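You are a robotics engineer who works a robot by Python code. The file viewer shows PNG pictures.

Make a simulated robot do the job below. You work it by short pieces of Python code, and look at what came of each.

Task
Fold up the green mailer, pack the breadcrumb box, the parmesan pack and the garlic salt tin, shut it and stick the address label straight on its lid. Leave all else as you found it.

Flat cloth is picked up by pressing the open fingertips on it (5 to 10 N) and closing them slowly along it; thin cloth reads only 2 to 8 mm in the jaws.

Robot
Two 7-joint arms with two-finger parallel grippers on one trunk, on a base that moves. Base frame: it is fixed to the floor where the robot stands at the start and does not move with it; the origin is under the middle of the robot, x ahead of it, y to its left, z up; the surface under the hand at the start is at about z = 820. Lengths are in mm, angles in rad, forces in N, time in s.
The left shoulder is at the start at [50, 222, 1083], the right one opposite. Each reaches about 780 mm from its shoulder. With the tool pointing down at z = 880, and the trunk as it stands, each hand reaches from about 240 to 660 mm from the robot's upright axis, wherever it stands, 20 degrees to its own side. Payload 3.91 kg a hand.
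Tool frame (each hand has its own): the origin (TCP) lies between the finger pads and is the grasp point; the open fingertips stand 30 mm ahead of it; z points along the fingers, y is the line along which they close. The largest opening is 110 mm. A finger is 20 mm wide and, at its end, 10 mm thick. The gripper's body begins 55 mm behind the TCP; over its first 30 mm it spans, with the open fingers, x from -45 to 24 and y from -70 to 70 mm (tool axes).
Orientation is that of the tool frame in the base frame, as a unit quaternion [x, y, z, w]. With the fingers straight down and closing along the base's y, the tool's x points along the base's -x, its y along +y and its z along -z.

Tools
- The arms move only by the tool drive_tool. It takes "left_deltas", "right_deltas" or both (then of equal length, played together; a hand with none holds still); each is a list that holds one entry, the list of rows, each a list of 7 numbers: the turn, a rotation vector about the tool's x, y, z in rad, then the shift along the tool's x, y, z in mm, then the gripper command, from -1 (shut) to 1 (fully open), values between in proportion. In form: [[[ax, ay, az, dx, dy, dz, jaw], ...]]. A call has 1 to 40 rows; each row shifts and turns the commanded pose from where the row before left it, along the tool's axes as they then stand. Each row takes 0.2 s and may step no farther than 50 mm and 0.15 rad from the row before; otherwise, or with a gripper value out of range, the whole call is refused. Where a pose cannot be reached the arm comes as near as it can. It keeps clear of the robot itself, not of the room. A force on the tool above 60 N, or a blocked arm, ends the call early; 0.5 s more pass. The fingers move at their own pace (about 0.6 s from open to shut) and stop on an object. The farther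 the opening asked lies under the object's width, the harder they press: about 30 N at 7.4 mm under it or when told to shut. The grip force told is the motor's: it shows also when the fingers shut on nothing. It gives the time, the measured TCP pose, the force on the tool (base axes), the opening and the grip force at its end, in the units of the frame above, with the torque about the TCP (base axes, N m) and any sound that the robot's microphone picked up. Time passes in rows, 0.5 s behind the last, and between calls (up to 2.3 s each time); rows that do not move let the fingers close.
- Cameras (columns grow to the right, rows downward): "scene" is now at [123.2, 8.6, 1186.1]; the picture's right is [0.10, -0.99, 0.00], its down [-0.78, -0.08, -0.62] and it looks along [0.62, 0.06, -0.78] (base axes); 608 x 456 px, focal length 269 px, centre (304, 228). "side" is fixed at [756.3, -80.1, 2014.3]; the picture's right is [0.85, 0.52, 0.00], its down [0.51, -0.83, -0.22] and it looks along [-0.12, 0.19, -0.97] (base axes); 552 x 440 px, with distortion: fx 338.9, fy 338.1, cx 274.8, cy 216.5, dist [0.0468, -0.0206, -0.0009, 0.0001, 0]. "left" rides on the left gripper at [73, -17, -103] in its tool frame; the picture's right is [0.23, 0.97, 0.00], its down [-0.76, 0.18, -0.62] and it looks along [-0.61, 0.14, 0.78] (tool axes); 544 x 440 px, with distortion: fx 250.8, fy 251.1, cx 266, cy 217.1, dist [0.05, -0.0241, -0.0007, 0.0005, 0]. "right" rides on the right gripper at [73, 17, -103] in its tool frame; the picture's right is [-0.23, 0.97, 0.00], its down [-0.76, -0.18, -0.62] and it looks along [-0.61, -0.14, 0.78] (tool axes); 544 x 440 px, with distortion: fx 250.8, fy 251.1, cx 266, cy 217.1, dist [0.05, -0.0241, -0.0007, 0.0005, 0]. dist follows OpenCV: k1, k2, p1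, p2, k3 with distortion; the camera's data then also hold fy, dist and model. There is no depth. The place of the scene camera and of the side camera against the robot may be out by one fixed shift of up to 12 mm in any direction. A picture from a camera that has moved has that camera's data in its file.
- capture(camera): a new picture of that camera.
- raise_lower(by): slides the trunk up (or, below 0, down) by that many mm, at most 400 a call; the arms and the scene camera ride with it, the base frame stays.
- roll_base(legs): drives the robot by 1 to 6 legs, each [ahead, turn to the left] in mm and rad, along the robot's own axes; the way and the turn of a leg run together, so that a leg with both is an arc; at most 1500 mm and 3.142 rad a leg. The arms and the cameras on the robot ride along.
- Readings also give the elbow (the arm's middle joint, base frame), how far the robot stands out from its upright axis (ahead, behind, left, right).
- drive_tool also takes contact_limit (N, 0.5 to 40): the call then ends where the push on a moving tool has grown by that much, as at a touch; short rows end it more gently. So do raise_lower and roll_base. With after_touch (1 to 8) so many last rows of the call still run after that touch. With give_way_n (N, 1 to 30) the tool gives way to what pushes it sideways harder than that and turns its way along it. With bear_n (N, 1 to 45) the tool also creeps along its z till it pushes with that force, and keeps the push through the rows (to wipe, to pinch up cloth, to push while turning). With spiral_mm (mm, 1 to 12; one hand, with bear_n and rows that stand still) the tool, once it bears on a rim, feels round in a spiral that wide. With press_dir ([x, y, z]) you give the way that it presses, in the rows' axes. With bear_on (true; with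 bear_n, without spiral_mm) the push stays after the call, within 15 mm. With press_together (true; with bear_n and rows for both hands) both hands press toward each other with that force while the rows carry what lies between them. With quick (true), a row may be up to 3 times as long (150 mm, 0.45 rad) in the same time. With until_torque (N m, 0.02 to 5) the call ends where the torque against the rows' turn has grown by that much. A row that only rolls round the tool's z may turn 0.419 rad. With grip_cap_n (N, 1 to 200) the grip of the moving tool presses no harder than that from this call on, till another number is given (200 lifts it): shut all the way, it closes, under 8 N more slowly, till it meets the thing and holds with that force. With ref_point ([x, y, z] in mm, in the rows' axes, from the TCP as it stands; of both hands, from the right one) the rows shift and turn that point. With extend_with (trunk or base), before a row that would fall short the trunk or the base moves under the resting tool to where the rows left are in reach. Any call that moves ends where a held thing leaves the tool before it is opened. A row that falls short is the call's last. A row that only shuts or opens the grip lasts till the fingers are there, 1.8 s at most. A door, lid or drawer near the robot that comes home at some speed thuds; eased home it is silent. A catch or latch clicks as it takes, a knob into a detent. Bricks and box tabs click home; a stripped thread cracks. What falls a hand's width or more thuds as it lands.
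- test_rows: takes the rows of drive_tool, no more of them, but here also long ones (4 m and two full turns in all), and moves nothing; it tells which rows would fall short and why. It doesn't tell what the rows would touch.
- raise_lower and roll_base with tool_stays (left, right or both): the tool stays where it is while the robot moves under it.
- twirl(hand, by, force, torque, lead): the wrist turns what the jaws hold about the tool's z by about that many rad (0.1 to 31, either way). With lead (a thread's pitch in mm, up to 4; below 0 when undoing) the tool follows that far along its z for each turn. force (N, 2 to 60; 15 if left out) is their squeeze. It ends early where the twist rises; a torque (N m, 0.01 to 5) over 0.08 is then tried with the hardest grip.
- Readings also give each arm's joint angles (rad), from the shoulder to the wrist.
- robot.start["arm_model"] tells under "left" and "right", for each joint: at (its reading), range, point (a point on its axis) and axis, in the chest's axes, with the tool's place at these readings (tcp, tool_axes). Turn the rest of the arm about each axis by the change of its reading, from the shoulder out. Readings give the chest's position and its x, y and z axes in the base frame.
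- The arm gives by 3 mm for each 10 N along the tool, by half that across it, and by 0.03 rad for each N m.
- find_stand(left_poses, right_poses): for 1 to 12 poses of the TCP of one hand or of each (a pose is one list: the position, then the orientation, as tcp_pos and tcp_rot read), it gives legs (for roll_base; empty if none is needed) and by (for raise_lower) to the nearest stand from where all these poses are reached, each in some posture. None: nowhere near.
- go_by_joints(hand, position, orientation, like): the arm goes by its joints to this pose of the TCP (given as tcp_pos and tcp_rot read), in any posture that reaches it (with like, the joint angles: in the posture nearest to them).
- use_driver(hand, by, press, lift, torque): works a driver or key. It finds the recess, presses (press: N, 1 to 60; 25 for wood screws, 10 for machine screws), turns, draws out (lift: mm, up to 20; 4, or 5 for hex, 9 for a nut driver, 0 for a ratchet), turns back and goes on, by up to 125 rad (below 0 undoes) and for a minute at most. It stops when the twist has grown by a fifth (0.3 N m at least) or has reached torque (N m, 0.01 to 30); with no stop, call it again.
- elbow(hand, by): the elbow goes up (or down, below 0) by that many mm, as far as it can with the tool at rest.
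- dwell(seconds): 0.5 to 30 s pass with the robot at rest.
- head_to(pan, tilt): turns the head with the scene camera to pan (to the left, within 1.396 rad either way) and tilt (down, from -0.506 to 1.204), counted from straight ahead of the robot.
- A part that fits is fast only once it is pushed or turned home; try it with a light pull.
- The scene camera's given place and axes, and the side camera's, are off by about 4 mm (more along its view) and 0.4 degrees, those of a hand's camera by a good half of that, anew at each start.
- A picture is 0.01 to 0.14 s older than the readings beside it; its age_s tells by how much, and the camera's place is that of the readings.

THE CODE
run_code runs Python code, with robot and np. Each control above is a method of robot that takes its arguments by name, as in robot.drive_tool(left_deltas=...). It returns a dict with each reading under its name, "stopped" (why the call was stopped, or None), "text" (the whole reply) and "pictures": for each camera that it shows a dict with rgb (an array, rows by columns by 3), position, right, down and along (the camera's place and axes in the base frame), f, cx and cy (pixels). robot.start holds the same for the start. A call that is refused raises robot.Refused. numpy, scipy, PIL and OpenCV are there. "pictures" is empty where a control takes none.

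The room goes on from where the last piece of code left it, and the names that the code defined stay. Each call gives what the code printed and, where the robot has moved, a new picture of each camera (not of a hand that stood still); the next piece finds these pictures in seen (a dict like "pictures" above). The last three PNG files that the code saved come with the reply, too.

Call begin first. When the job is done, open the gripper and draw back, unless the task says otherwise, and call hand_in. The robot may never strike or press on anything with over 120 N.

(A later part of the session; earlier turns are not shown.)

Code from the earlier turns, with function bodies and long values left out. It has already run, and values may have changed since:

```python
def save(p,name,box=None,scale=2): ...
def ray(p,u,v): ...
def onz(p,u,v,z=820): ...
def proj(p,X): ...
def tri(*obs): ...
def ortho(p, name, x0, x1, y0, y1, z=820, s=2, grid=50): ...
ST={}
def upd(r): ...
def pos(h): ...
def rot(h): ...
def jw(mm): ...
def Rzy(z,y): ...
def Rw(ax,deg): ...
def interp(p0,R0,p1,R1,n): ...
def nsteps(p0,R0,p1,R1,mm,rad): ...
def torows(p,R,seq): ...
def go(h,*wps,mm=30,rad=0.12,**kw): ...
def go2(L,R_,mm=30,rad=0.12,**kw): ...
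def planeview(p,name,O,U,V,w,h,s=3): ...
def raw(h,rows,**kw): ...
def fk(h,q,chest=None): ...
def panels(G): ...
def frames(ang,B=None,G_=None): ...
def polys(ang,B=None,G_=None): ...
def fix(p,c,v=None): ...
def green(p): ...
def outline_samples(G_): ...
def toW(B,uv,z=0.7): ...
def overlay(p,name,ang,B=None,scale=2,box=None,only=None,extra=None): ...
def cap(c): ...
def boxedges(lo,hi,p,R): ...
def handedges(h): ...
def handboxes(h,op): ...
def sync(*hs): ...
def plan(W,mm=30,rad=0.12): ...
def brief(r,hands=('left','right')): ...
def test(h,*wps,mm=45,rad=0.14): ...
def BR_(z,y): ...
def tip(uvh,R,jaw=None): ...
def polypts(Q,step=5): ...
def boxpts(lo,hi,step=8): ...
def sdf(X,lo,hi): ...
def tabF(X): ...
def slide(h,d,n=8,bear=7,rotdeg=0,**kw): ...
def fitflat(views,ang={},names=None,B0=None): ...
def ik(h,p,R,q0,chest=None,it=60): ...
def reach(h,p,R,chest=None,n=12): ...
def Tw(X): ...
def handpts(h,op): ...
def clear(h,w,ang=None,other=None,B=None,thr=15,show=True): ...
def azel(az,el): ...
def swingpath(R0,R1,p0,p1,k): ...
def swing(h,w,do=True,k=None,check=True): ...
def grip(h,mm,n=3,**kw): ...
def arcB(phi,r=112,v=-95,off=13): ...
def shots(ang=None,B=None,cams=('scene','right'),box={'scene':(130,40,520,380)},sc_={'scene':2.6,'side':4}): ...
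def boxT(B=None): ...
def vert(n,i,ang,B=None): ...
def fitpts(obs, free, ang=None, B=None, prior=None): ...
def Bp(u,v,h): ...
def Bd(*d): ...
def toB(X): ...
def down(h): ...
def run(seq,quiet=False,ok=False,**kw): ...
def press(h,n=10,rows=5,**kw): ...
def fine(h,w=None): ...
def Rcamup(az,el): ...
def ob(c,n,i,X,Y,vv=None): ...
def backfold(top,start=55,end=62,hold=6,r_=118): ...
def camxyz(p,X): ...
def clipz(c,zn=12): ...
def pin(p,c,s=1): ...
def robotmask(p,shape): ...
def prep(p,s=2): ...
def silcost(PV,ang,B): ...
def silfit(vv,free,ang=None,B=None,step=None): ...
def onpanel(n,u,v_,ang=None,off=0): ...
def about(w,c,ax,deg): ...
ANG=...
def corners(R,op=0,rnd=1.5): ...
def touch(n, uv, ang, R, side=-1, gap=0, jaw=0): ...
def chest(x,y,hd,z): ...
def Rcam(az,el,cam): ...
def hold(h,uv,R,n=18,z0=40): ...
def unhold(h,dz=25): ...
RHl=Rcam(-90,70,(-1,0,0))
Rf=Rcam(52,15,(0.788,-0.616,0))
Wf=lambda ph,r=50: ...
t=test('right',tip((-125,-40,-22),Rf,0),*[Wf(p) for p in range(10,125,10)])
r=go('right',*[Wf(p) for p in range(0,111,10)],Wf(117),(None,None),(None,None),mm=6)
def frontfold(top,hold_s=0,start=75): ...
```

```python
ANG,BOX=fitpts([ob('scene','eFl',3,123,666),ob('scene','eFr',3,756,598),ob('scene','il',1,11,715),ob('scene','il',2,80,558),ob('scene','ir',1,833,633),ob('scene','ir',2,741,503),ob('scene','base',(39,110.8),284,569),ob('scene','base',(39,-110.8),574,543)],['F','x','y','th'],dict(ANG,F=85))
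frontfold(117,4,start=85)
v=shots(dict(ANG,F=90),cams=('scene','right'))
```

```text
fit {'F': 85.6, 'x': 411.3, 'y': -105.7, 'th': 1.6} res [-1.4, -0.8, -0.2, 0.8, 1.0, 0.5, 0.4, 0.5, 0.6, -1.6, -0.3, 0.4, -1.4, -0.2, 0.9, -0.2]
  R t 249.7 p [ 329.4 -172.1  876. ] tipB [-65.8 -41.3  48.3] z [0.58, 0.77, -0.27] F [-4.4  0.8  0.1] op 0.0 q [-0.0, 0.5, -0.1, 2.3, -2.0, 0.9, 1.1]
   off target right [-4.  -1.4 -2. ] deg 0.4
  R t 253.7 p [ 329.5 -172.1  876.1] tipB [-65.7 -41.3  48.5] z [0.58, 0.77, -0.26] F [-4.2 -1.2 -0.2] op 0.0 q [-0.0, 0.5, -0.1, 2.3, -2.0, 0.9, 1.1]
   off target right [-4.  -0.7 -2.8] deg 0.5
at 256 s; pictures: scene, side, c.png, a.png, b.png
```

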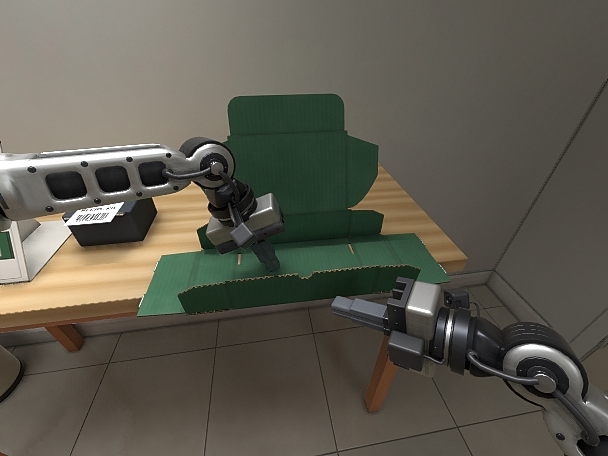

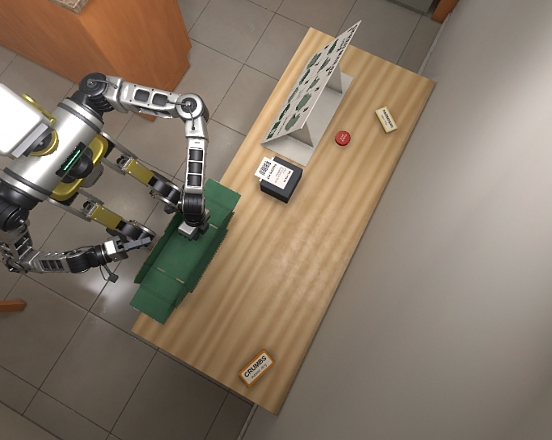

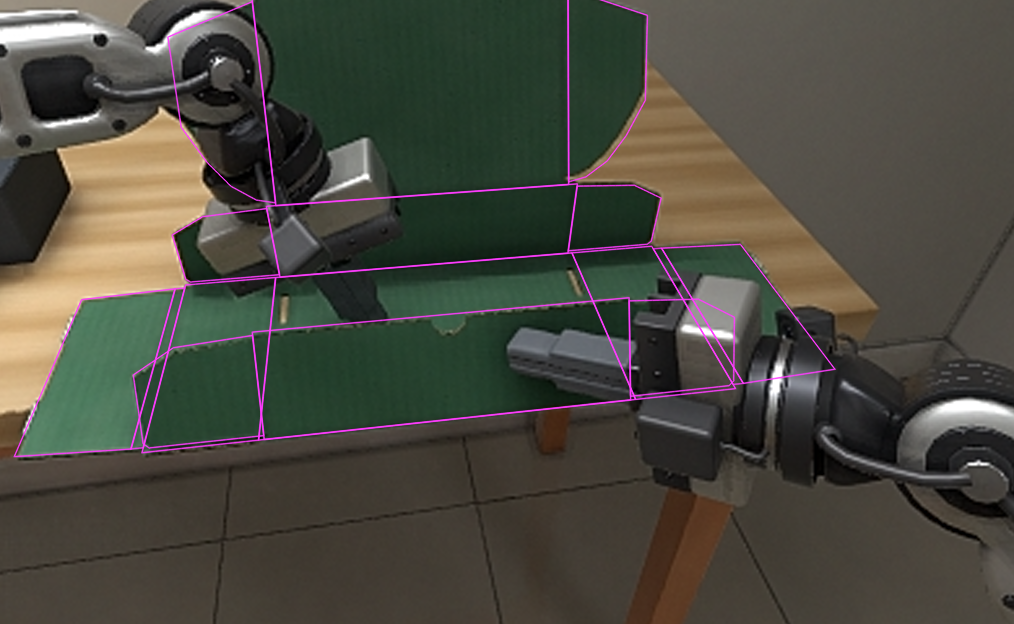

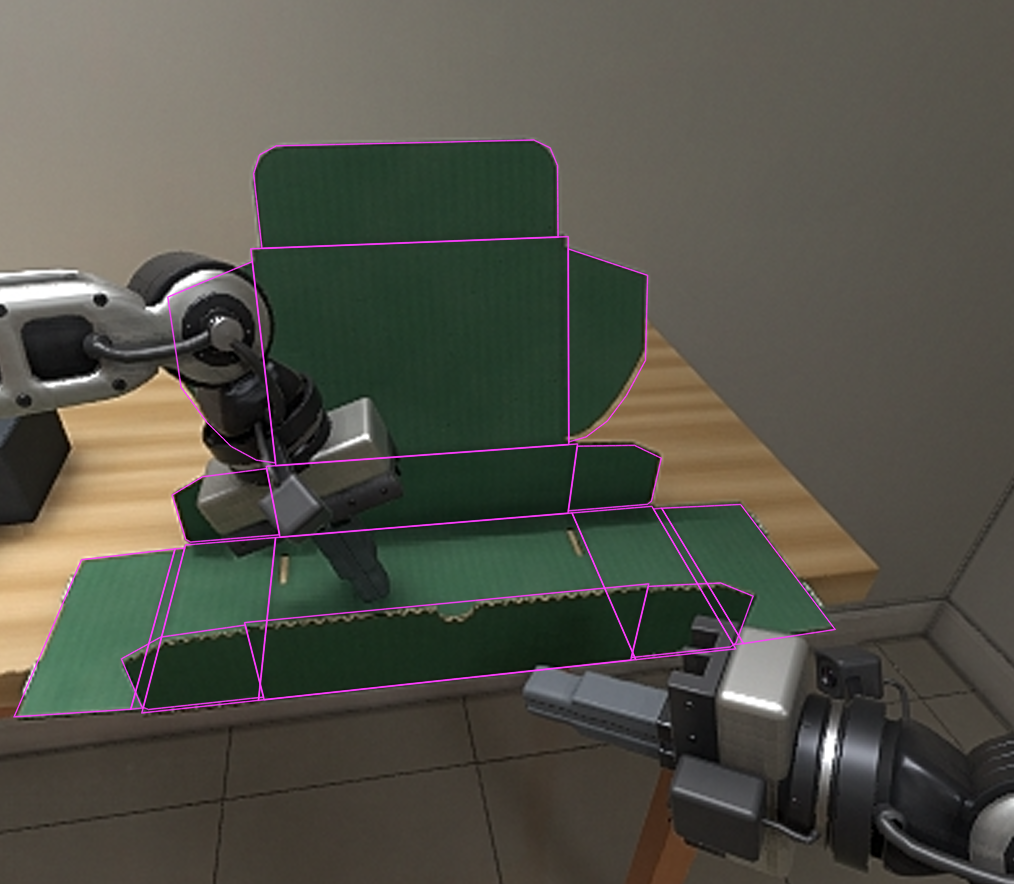

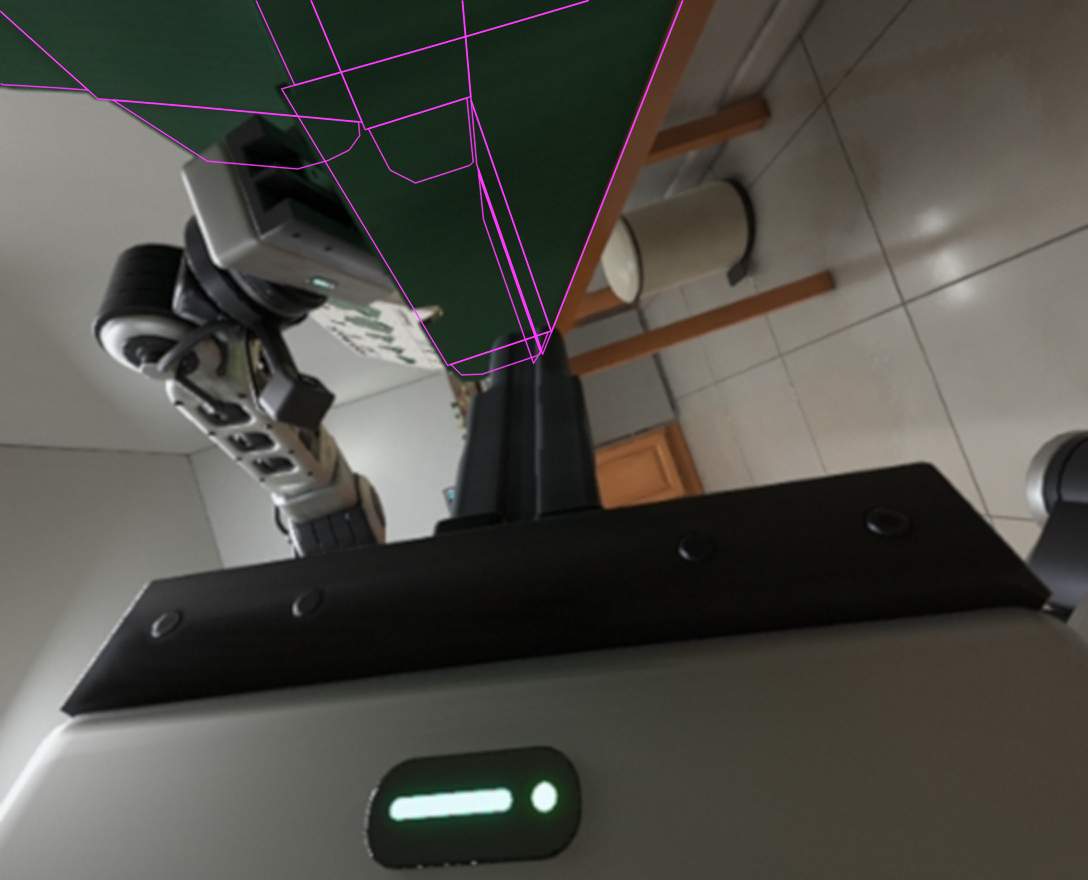

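```python
ANG['F']=88
def earpose(m,sd,ps,R,r=46,hh=30,gap=0):
    s=1 if sd=='l' else -1;t=-1 if m=='F' else 1
    return touch('e'+m+sd,(t*(75.2+hh),s*(113.7+r)),dict(ANG,**{'e'+m+sd:ps}),R,gap=gap)
def earR(m,sd,ps):
    s=-1 if sd=='l' else 1
    az=np.interp(ps,[0,60,120],[68,75,85] if m=='F' else [93,85,75])
    return Rcam(s*az,35,(0,0,1))
def other(h): o='left' if h=='right' else 'right';return (pos(o),rot(o))
for m in 'FB':
    for ps in(0,30,60,90,116): clear('right',earpose(m,'r',ps,earR(m,'r',ps)),dict(ANG,**{'e'+m+'r':ps,**({'eFr':88} if m=='B' else {})}),other=other('right'),thr=12)
go('right',tip((-130,-130,50),Rf,0))
w=earpose('F','r',0,earR('F','r',0),gap=14)
swing('right',(w[0]+Bd(-12,-10,10),w[1],0));go('right',w);fine('right')
def earfold(h,m,sd,top=114,hs=5,start=0):
    W=[earpose(m,sd,p,earR(m,sd,p)) for p in list(np.arange(start,top,12))+[top]]
    t=test(h,*W);assert 'every row' in t['text']
    r=go(h,*W,(None,None),mm=7)
    r=upd(robot.dwell(seconds=hs));brief(r)
    overlay(cap('scene'),'c.png',dict(ANG,**{'e'+m+sd:top}),scale=2.6,box=(130,140,520,380))
    go(h,*[earpose(m,sd,p,earR(m,sd,p)) for p in np.arange(top-14,55,-14)],(None,None),mm=10,quiet=True)
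earfold('right','F','r')
v=shots(dict(ANG,eFr=85),cams=('scene','right'))
```

```text
clr r [ -88.6 -159.7   30.8] tip/eFr:1 fin/eFr:4
   clr r [ -63.2 -159.3   31.7] tip/eFr:1
   clr r [ -40.8 -144.3   32.5] tip/eFr:1
   clr r [ -30.2 -121.7   32.8] tip/eFr:2
   clr r [ -30.4 -102.8   32.8] tip/eFr:1
   clr r [  86.1 -159.7   31.4] fin/eBr:-2 tip/eBr:1
   clr r [  62.  -159.5   31. ] tip/eBr:2 fin/eBr:8
   clr r [  40.2 -146.    30.7] tip/eBr:0
   clr r [  28.7 -121.7   30.5] tip/eBr:1
   clr r [  29.7 -100.9   30.5] tip/eBr:2
  R t 256.9 p [ 264.1 -263.6  876.5] tipB [-133.6 -130.9   48.9] z [0.58, 0.77, -0.26] F [-0.4  0.   0. ] op 0.0 q [-0.5, 0.7, 0.4, 2.4, -1.5, 0.9, 0.8]
   off target right [-3.6 -1.  -1. ] deg 0.4
  R t 259.8 p [ 290.5 -303.2  875.3] tipB [-117.1 -171.2   38.3] z [0.29, 0.77, -0.58] F [-0.5  0.3 -0.3] op 0.0 q [-0.1, 1.0, 0.2, 2.1, -1.4, 1.3, -0.8]
   off target right [-2.5 -1.5 -1.9] deg 0.3
  R t 260.4 p [ 303.2 -292.7  866.4] tipB [-104.1 -161.1   29.4] z [0.29, 0.76, -0.58] F [0.3 0.5 0.5] op 0.0 q [-0.0, 1.0, 0.1, 2.1, -1.4, 1.2, -0.8]
  R t 261.4 p [ 304.1 -290.2  866.5] tipB [-103.2 -158.6   29.5] z [0.29, 0.77, -0.58] F [ 0.2  0.5 -0.6] op 0.0 q [-0.0, 1.0, 0.1, 2.1, -1.4, 1.2, -0.8]
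test right 11 : every row is in reach
  R t 266.2 p [ 381.6 -236.   869.1] tipB [ -30.7 -105.    32.1] z [0.07, 0.82, -0.58] F [-0.4 -1.5  0.1] op 0.0 q [0.6, 0.7, -0.3, 1.7, -1.4, 1.5, -1.0]
  L t 271.3 p [415.5 -54.4 851.8] tipB [ 6.  40.6  4. ] z [0.02, -0.35, -0.94] F [ 0.8 -0.3 21. ] op 0.0 q [1.6, 0.4, -1.7, 1.5, -1.4, 1.1, -2.1]
  R t 271.3 p [ 381.7 -236.3  869.1] tipB [ -30.7 -105.3   32.2] z [0.06, 0.82, -0.57] F [ 0.6 -1.9  0.9] op 0.0 q [0.6, 0.7, -0.3, 1.7, -1.4, 1.5, -1.0]
at 273 s; pictures: scene, right, side, c.png, a.png, b.png
```

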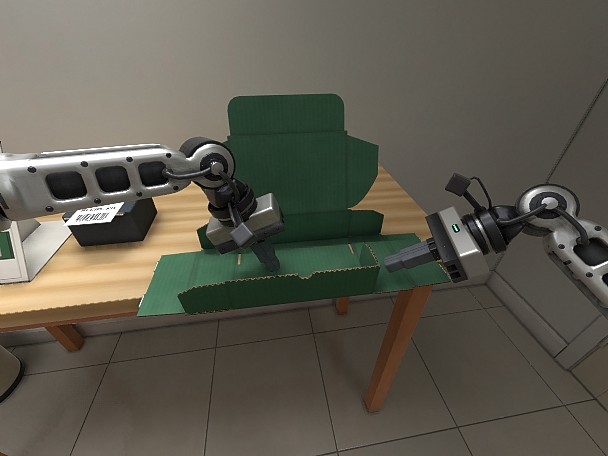

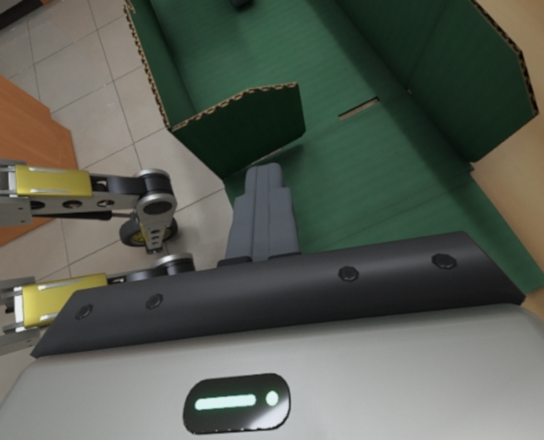

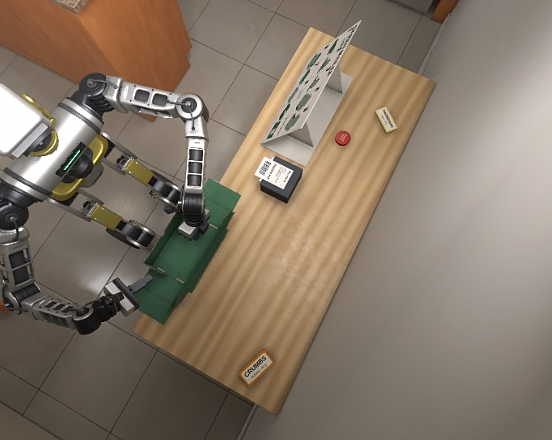

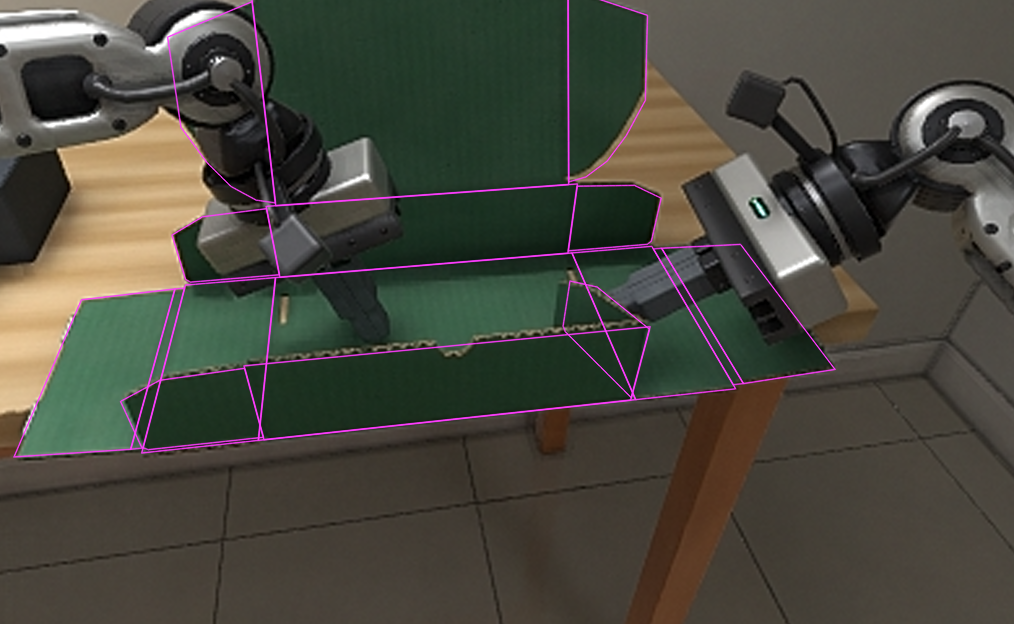

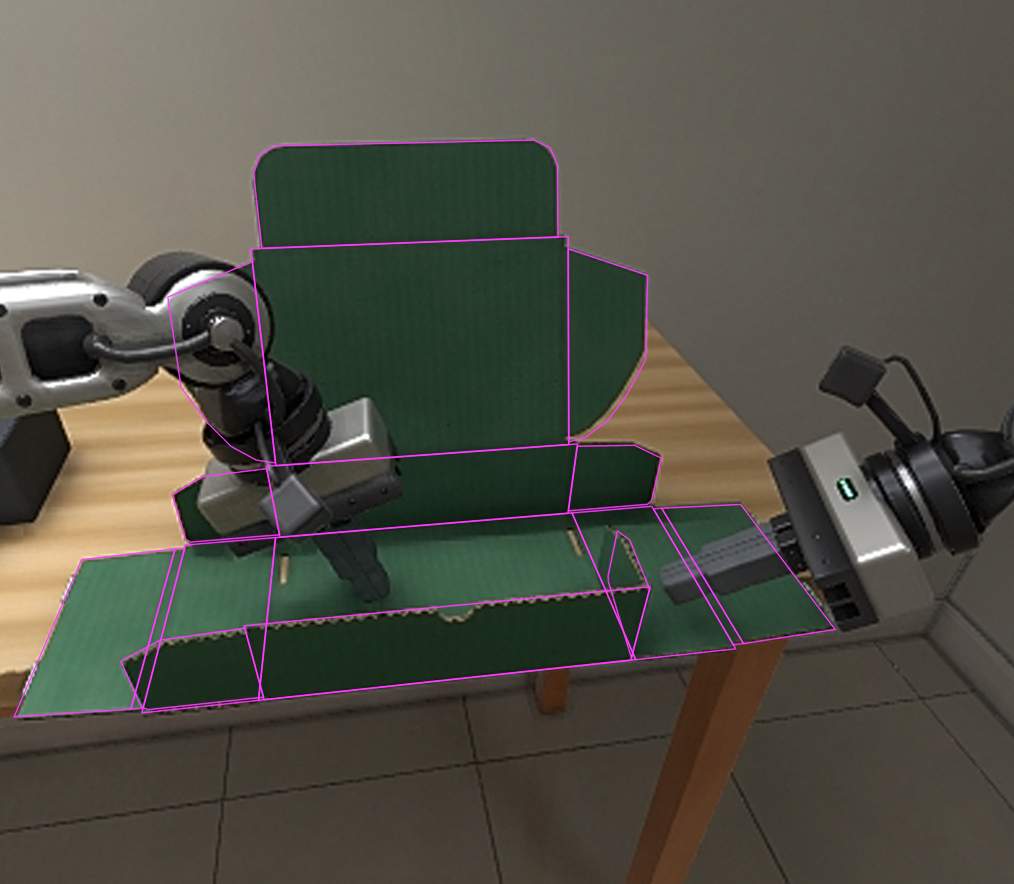

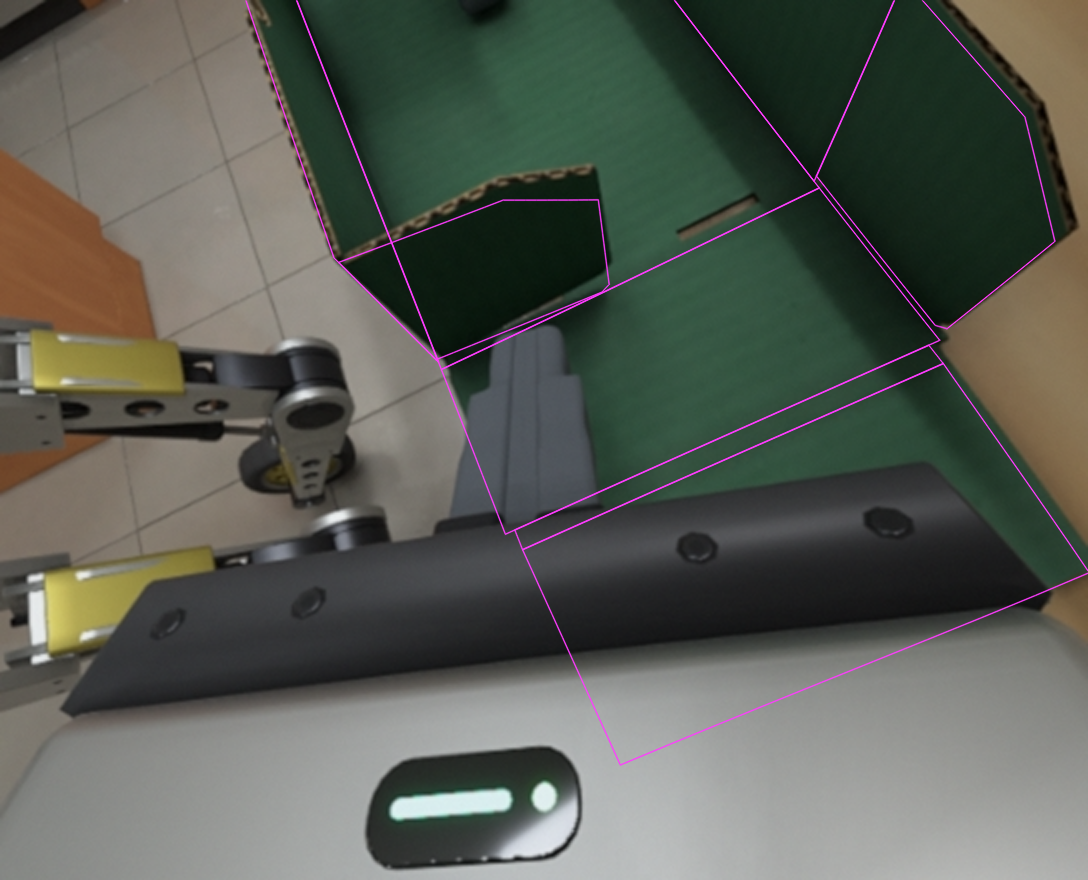

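```python
ANG['eFr']=92
w=earpose('B','r',0,earR('B','r',0),gap=10);print(toB(w[0]+30*w[1][:,2]))
clear('right',w,thr=14)
go('right',tip((-50,-200,40),earR('F','r',60),0),tip((20,-215,45),earR('B','r',30),0),tip((97,-215,40),w[1],0))
fine('right');go('right',w,mm=15)
earfold('right','B','r',top=110)
v=shots(dict(ANG,eBr=88),cams=('scene','right'))
```

```text
[  96.1 -159.7   31.6]
   clr r [  96.1 -159.7   31.6] fin/eBr:8 tip/eBr:11
  >> right hand out of reach, approached as far as the arm can: row 8 (row 8: joint 4 at its end (1 is at the shoulder); short by 7.0 mm and 0.0 rad)
  R t 275.8 p [ 508.3 -340.6  877.3] tipB [  89.1 -213.1   40.3] z [-0.06, 0.81, -0.58] F [ 0.5 -0.2  0.6] op 0.0 q [1.4, 0.4, -0.7, 0.1, -1.6, 1.9, -1.9]
   off target right [-8.1  1.8  0.4] deg 0.3
Traceback (most recent call last):
  File "code52", line 5, in <module>
    go('right',tip((-50,-200,40),earR('F','r',60),0),tip((20,-215,45),earR('B','r',30),0),tip((97,-215,40),w[1],0))
    ~~^^^^^^^^^^^^^^^^^^^^^^^^^^^^^^^^^^^^^^^^^^^^^^^^^^^^^^^^^^^^^^^^^^^^^^^^^^^^^^^^^^^^^^^^^^^^^^^^^^^^^^^^^^^^^
  File "code3", line 65, in go
    def go(h,*wps,mm=30,rad=0.12,**kw): return run(plan({h:list(wps)},mm,rad),**kw)
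                                               ~~~^^^^^^^^^^^^^^^^^^^^^^^^^^^^^^^^^
  File "code26", line 5, in run
    if r['bad'] and not ok: raise RuntimeError('move ended early')
                            ^^^^^^^^^^^^^^^^^^^^^^^^^^^^^^^^^^^^^^
RuntimeError: move ended early
at 276 s; pictures: scene, right, side
```

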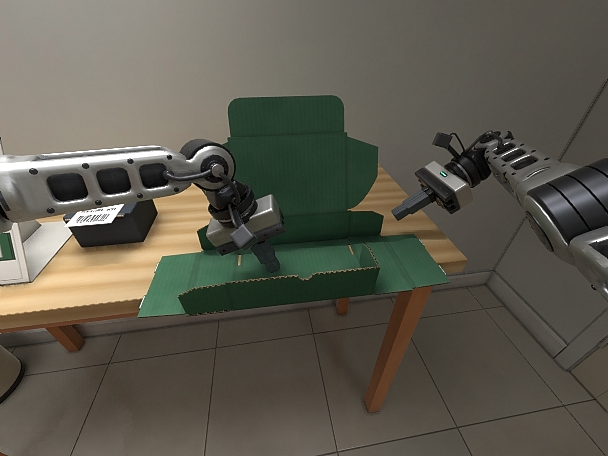

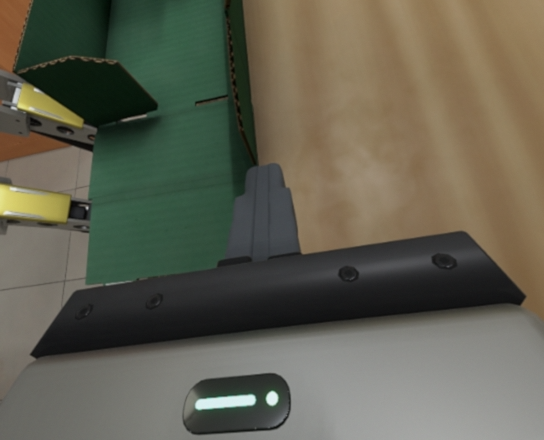

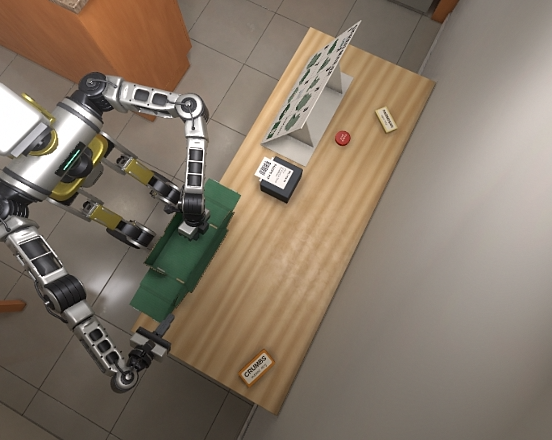

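```python
unhold('left')
go('right',tip((70,-225,45),Rcam(85,35,(0,0,1)),0))
r=upd(robot.roll_base(legs=[[55,0]],tool_stays='both'));sync();brief(r);print(ST['robot x, y, heading'],ST['chest position'])
hold('left',(6,40),RHl,18,z0=20)
go('right',tip((97,-215,40),w[1],0))
fine('right');go('right',w,mm=15)
earfold('right','B','r',top=110)
v=shots(dict(ANG,eBr=88),cams=('scene','right'))
```

```text
off target left [ -0.9  -0.3 -11.3] deg 1.0
  R t 278.2 p [ 486.8 -351.3  880.6] tipB [  70.8 -223.    43.9] z [0.05, 0.82, -0.57] F [-0.4  0.1 -0.5] op 0.0 q [1.0, 0.7, -0.5, 0.8, -1.4, 1.7, -1.4]
  L t 280.1 p [413.8 -53.3 868.3] tipB [ 3.9 42.2 20.4] z [0.01, -0.34, -0.94] F [ 0.8 -0.3 -0.1] op 0.0 q [1.7, 0.5, -1.7, 1.7, -1.4, 1.1, -1.9]
  R t 280.1 p [ 486.5 -350.9  880.3] tipB [  70.5 -222.7   43.5] z [0.05, 0.82, -0.57] F [-0.3  0.2  0.1] op 0.0 q [0.8, 0.8, -0.4, 1.2, -1.3, 1.7, -1.3]
[-17.7, -61.6, 0.002] [-18.8, -63.5, 1054.8]
  L t 283.6 p [417.5 -54.7 852. ] tipB [ 7.9 40.3  4.2] z [0.02, -0.35, -0.94] F [-1.3  3.1 19.1] op 0.0 q [1.6, 0.5, -1.7, 1.7, -1.4, 1.1, -1.9]
   off target left [ 1.6  0.6 -3.9] deg 0.8
  R t 285.0 p [ 516.  -342.8  879.2] tipB [  96.6 -215.4   42.3] z [-0.07, 0.82, -0.57] F [0.6 0.6 0. ] op 0.0 q [1.0, 0.7, -0.5, 0.9, -1.3, 1.8, -1.5]
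  R t 286.1 p [ 517.8 -343.4  875.5] tipB [  98.3 -216.1   38.5] z [-0.07, 0.81, -0.58] F [ 0.  -0.1  1. ] op 0.0 q [1.0, 0.7, -0.5, 0.9, -1.3, 1.8, -1.5]
  R t 287.2 p [ 514.  -287.5  868.5] tipB [  96.1 -160.1   31.5] z [-0.07, 0.81, -0.58] F [ 0.1 -0.7  0.1] op 0.0 q [1.0, 0.6, -0.5, 1.1, -1.3, 1.7, -1.4]
test right 11 : every row is in reach
  R t 291.7 p [ 438.9 -235.2  866.6] tipB [  29.5 -106.3   29.6] z [0.16, 0.8, -0.58] F [ 1.7 -2.5 -0.4] op 0.0 q [0.6, 0.8, -0.4, 1.8, -1.4, 1.3, -0.9]
  L t 296.7 p [416.3 -55.5 853.3] tipB [ 6.5 39.4  5.6] z [0.01, -0.36, -0.93] F [-4.9  2.  18.4] op 0.0 q [1.6, 0.5, -1.7, 1.7, -1.4, 1.1, -1.9]
  R t 296.7 p [ 438.8 -235.1  866.6] tipB [  29.4 -106.2   29.6] z [0.16, 0.8, -0.58] F [ 0.5 -0.6  0. ] op 0.0 q [0.6, 0.8, -0.4, 1.8, -1.4, 1.3, -0.9]
at 298 s; pictures: scene, right, side, c.png, a.png, b.png
```

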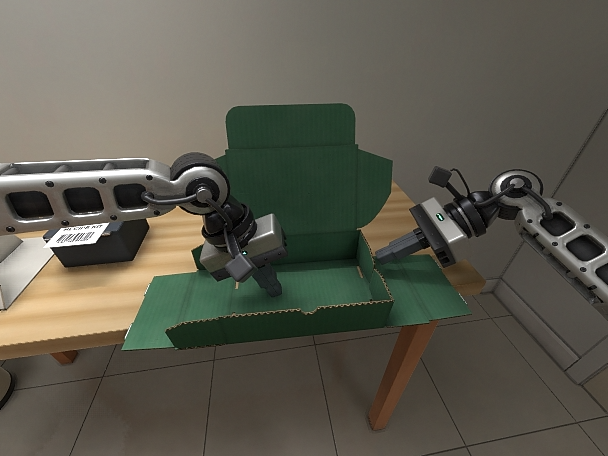

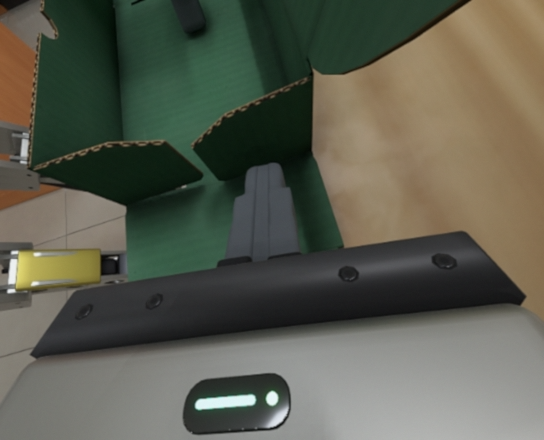

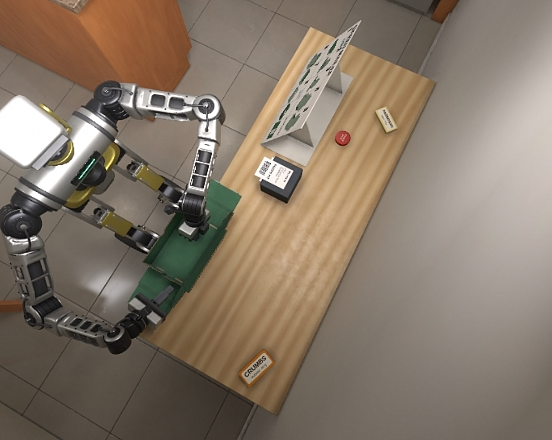

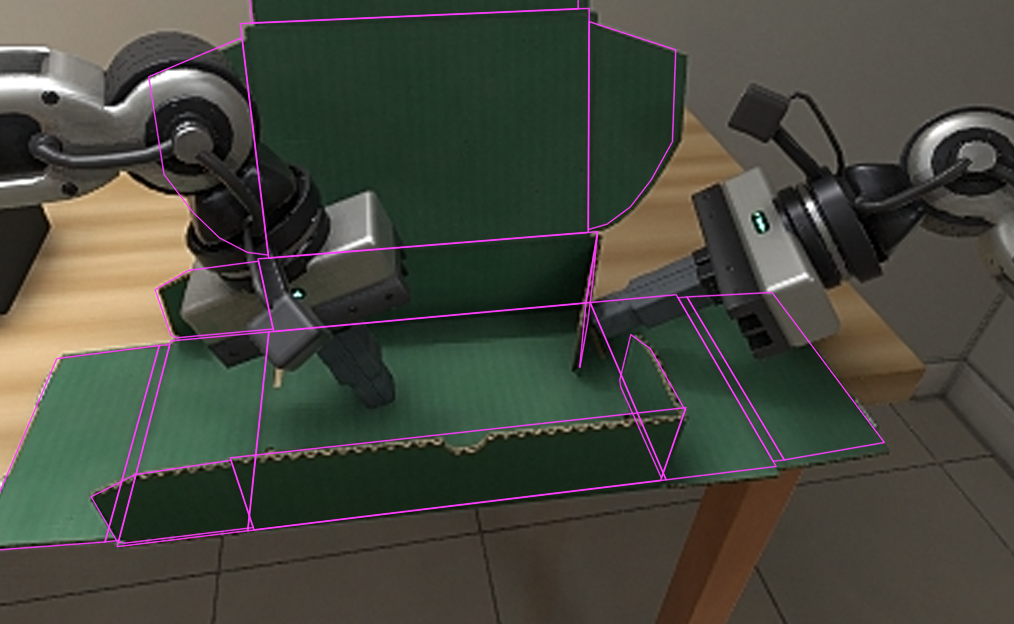

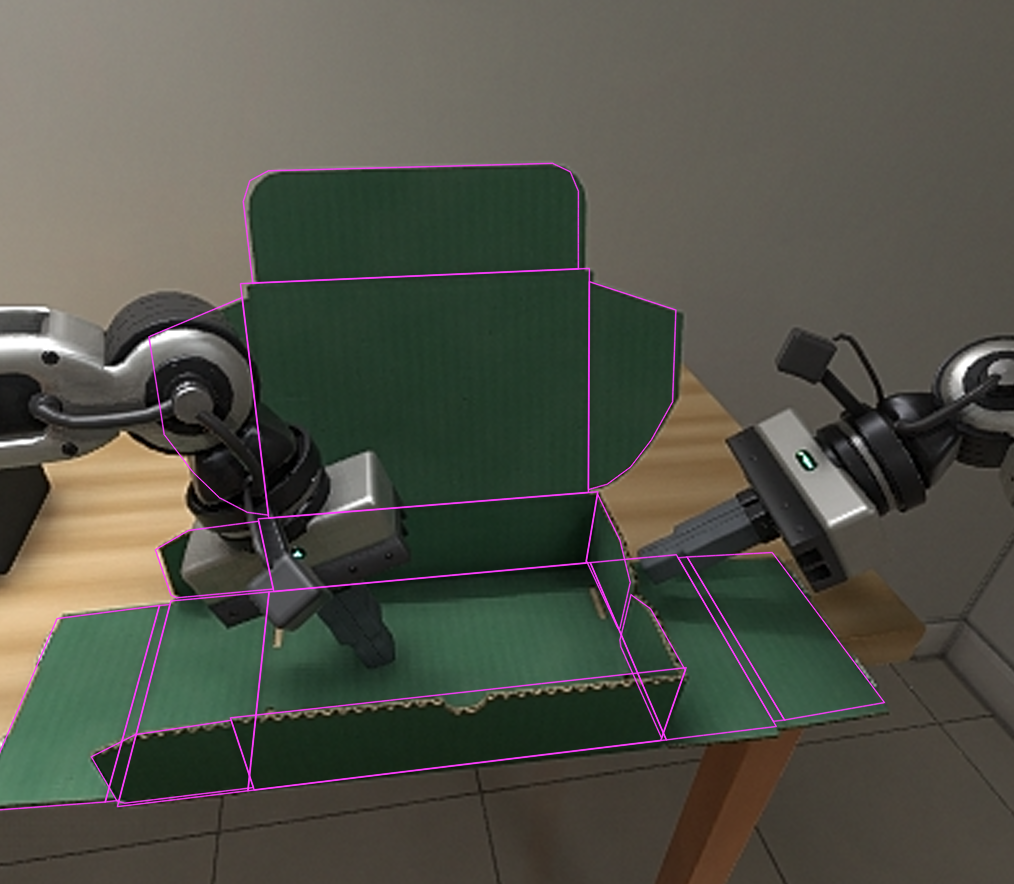

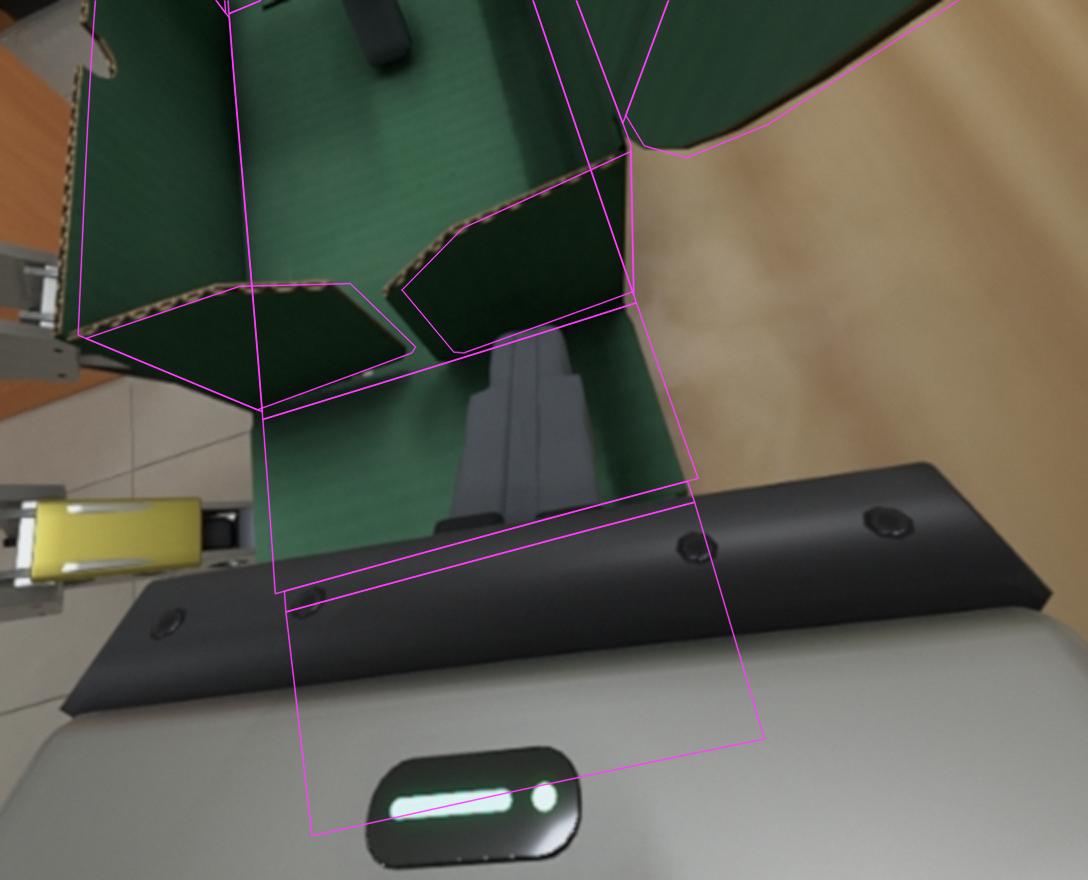

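```python
ANG.update(eBr=87,eFr=91)
go('right',tip((40,-190,60),earR('B','r',60),0),tip((0,-200,130),earR('B','r',60),0))
unhold('left');go('left',tip((-10,90,140),RHl,0),tip((-60,200,150),RHl,0))
v={c:cap(c) for c in('scene','side')}
_,BOX=silfit(v,['x','y','th'],step=(4,2,1));print(BOX)
v=shots(ANG,cams=('scene','side'))
def earR(m,sd,ps):
    s=-1 if sd=='l' else 1
    az=np.interp(ps,[0,60,120],[68,75,85] if m=='F' else [91,83,75])
    return Rcam(s*az,40,(0,0,1))
for m in 'FB':
    for ps in(0,30,60,90,112): clear('left',earpose(m,'l',ps,earR(m,'l',ps)),dict(ANG,**{'e'+m+'l':ps,**({'eFl':88} if m=='B' else {})}),thr=22)
clear('left',tip((97,212,40),earR('B','l',0),0),thr=25)
```

```text
R t 299.8 p [ 416.9 -331.6  967.5] tipB [   1.3 -201.5  130.5] z [0.05, 0.82, -0.58] F [ 0.7  0.  -1.5] op 0.0 q [0.7, 1.0, -0.3, 1.6, -1.1, 1.6, -1.0]
   off target left [-0.1 -1.4 -8.9] deg 0.3
  L t 303.0 p [345.5 104.5 999.4] tipB [-59.8 201.7 151.5] z [0.01, -0.34, -0.94] F [ 0.6 -0.1  0.8] op 0.0 q [1.9, 1.0, -1.5, 2.1, -1.1, 1.5, -2.0]
silfit {'x': 409.7, 'y': -107.3, 'th': 1.0} 21018
{'x': 409.65377687366424, 'y': -107.32527575454984, 'th': 1.040850155142639}
   clr l [-88.9 159.7  30.8] tip/eFl:1 fin/eFl:4
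   clr l [-63.6 159.5  31.7] tip/eFl:1 fin/eFl:12
   clr l [-41.1 144.8  32.4] tip/eFl:1 fin/eFl:18
   clr l [-30.2 122.3  32.8] tip/eFl:2 fin/eFl:19
   clr l [-29.6 106.3  32.9] tip/eFl:2 fin/eFl:16
   clr l [ 86.  159.7  31.4] fin/eBl:-3 tip/eBl:1
   clr l [ 62.3 159.7  31. ] tip/eBl:2 fin/eBl:7
   clr l [ 40.5 146.6  30.7] tip/eBl:1 fin/eBl:14 tip/ol:22
   clr l [ 28.7 122.5  30.5] tip/eBl:1 fin/eBl:19 tip/ol:22
   clr l [ 28.9 104.3  30.5] tip/eBl:2 fin/eFl:18 fin/eBl:20 tip/base:22
   clr l [ 97. 212.  40.] body/disp:-8 body/label:1 wrist/label:17 wrist/disp:17
at 303 s; pictures: scene, right, left, side, a.png, b.png
```

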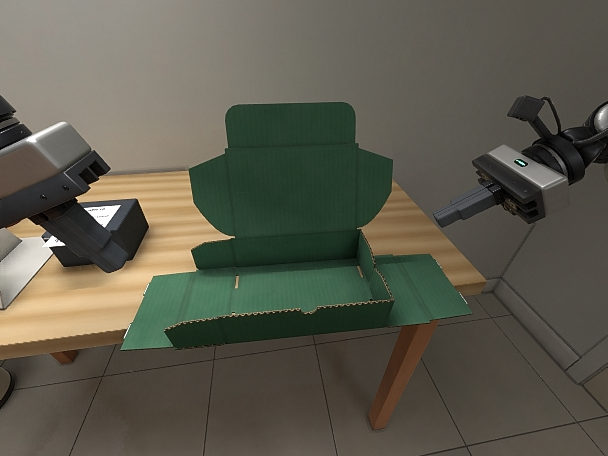

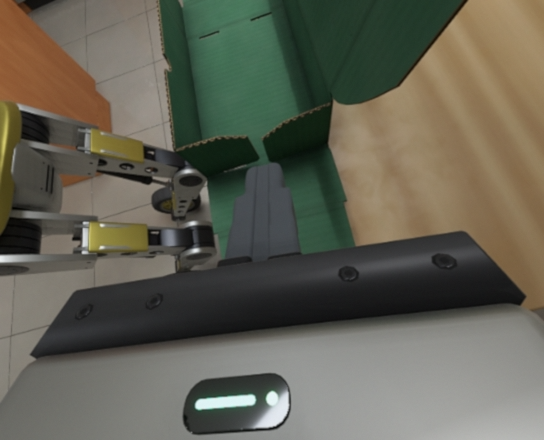

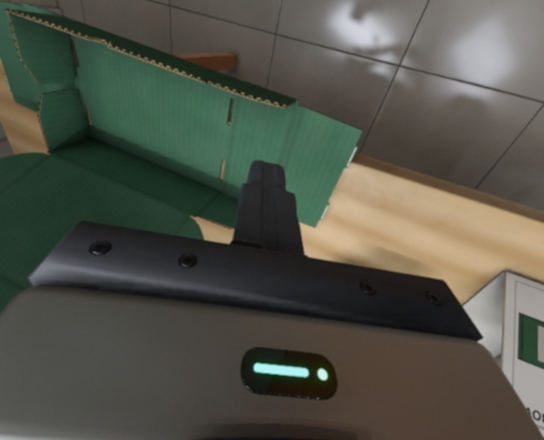

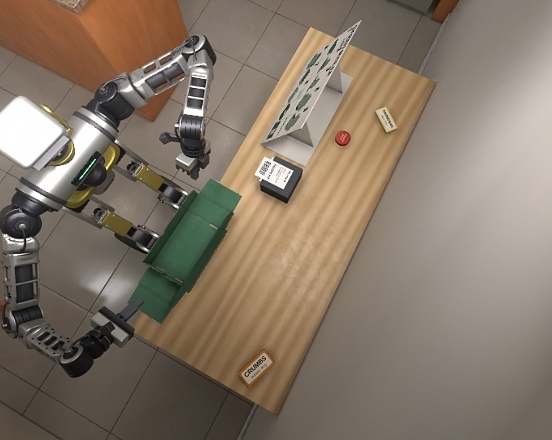

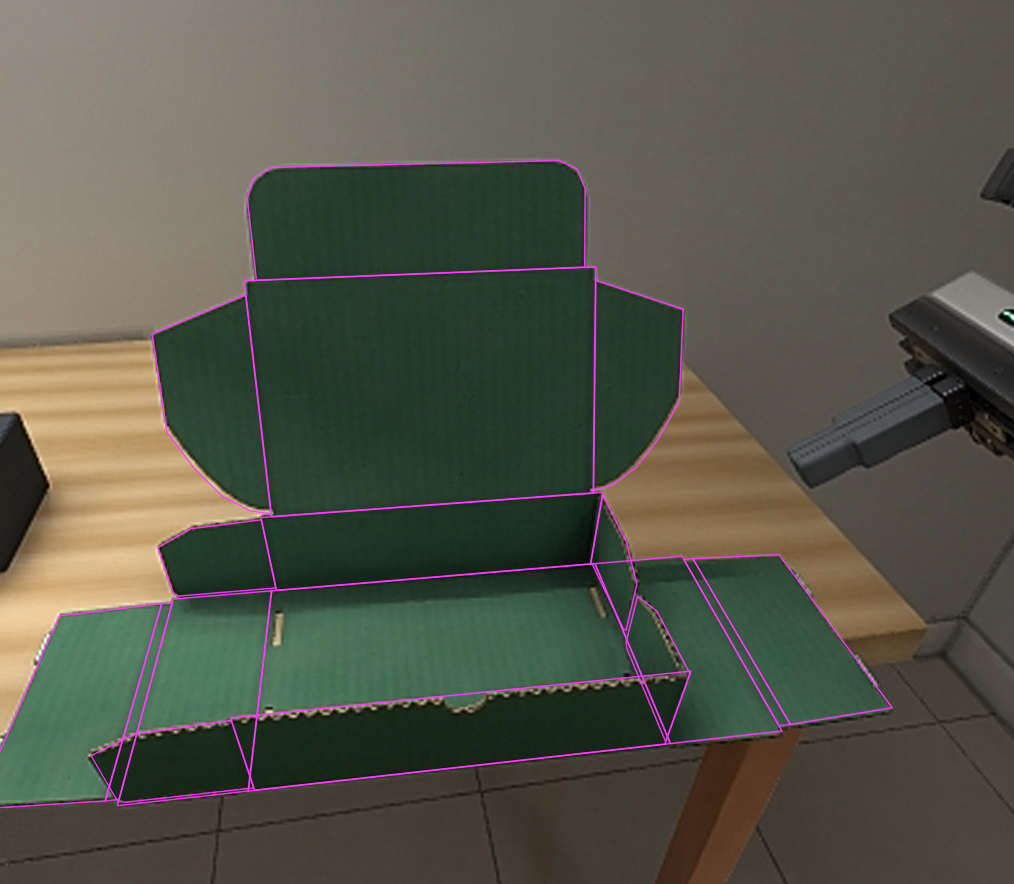

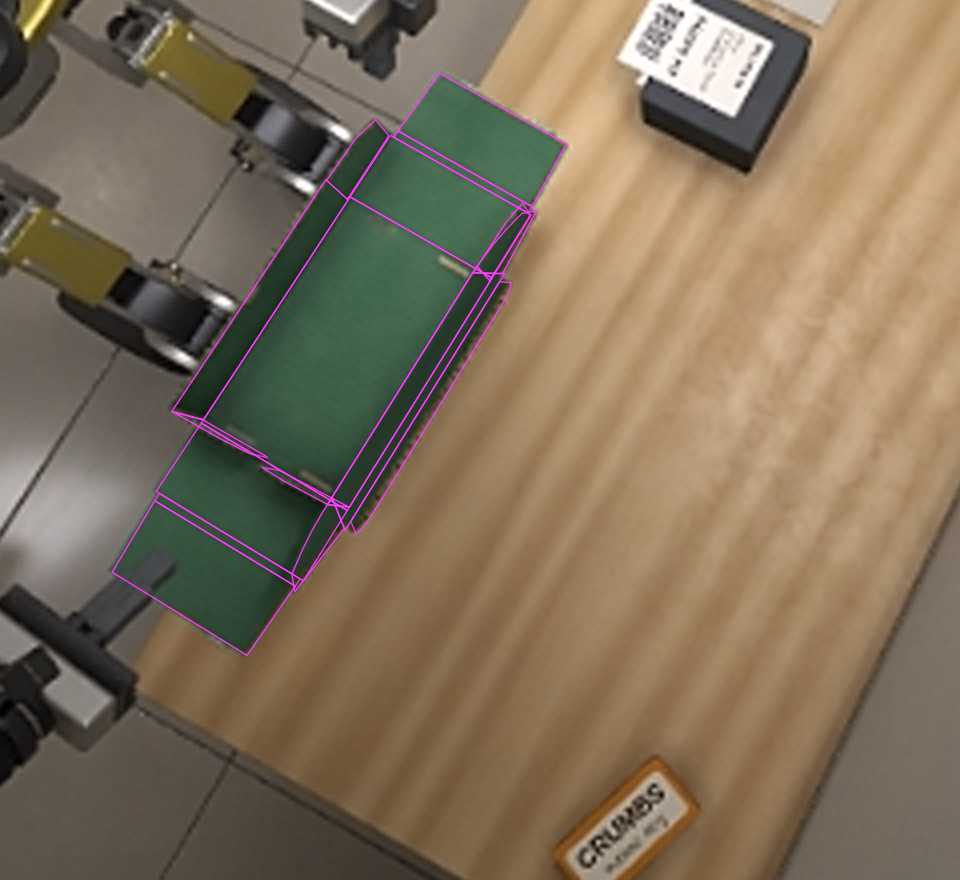

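```python
RHr=Rcam(90,70,(-1,0,0))
swing('right',tip((-20,-110,130),RHr,0))
go('right',tip((6,-40,100),RHr,0))
hold('right',(6,-40),RHr,20)
w=earpose('F','l',0,earR('F','l',0),gap=14)
swing('left',(w[0]+Bd(-10,10,70),w[1],0));go('left',w);fine('left')
earfold('left','F','l',top=111)
v=shots(dict(ANG,eFl=88),cams=('scene','left'))
for q in((40,178,74),(97,178,74),(97,165,35)): clear('left',tip(q,earR('B','l',0),0),dict(ANG,eFl=88),thr=25)
```

```text
R t 306.0 p [ 394.6 -228.5  977.1] tipB [ -17.2 -110.7  129.2] z [-0.0, 0.34, -0.94] F [-0.2  0.3 -0.2] op 0.0 q [1.3, 0.8, -0.9, 1.9, -1.4, 1.8, -2.1]
   off target right [ 2.8 -0.6 -0.8] deg 0.2
  R t 307.6 p [ 417.7 -158.5  948.8] tipB [  7.1 -41.1 100.9] z [-0.01, 0.34, -0.94] F [-0.1 -0.3  0.3] op 0.0 q [1.3, 0.6, -1.0, 1.8, -1.5, 1.7, -2.0]
  R t 311.3 p [ 417.4 -157.2  852.6] tipB [  7.  -39.6   4.8] z [0.0, 0.35, -0.94] F [-3.3 -2.7 19.4] op 0.0 q [1.1, 0.7, -1.1, 1.8, -1.7, 1.5, -2.1]
   off target right [ 0.8  0.3 -3.3] deg 0.5
  swing left 0 -1.9 left hand would fall short: row 14, 15 (row 14: joint 4 at its end (1 is at the shoulder); short by 5.0 mm and 0.105 rad; the last pose is in reach with the trunk moved by -100.0 mm; with extend_with the robot looks for a place fr
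  swing left 1 4.39 left hand would fall short: row 9, 10, 11, 12, 13, 14, 15, 16, 17, 18, 19, 20, 21, 22, 23, 24, 25, 26, 27, 28, 29, 30, 31, 32 (row 9: joint 7 at its end (1 is at the shoulder); short by 2.0 mm and 0.087 rad; the last pose is in re
Traceback (most recent call last):
  File "code55", line 7, in <module>
    swing('left',(w[0]+Bd(-10,10,70),w[1],0));go('left',w);fine('left')
    ~~~~~^^^^^^^^^^^^^^^^^^^^^^^^^^^^^^^^^^^^
  File "code16", line 17, in swing
    if best is None: raise RuntimeError('no swing')
                     ^^^^^^^^^^^^^^^^^^^^^^^^^^^^^^
RuntimeError: no swing
at 311 s; pictures: scene, right, side
```

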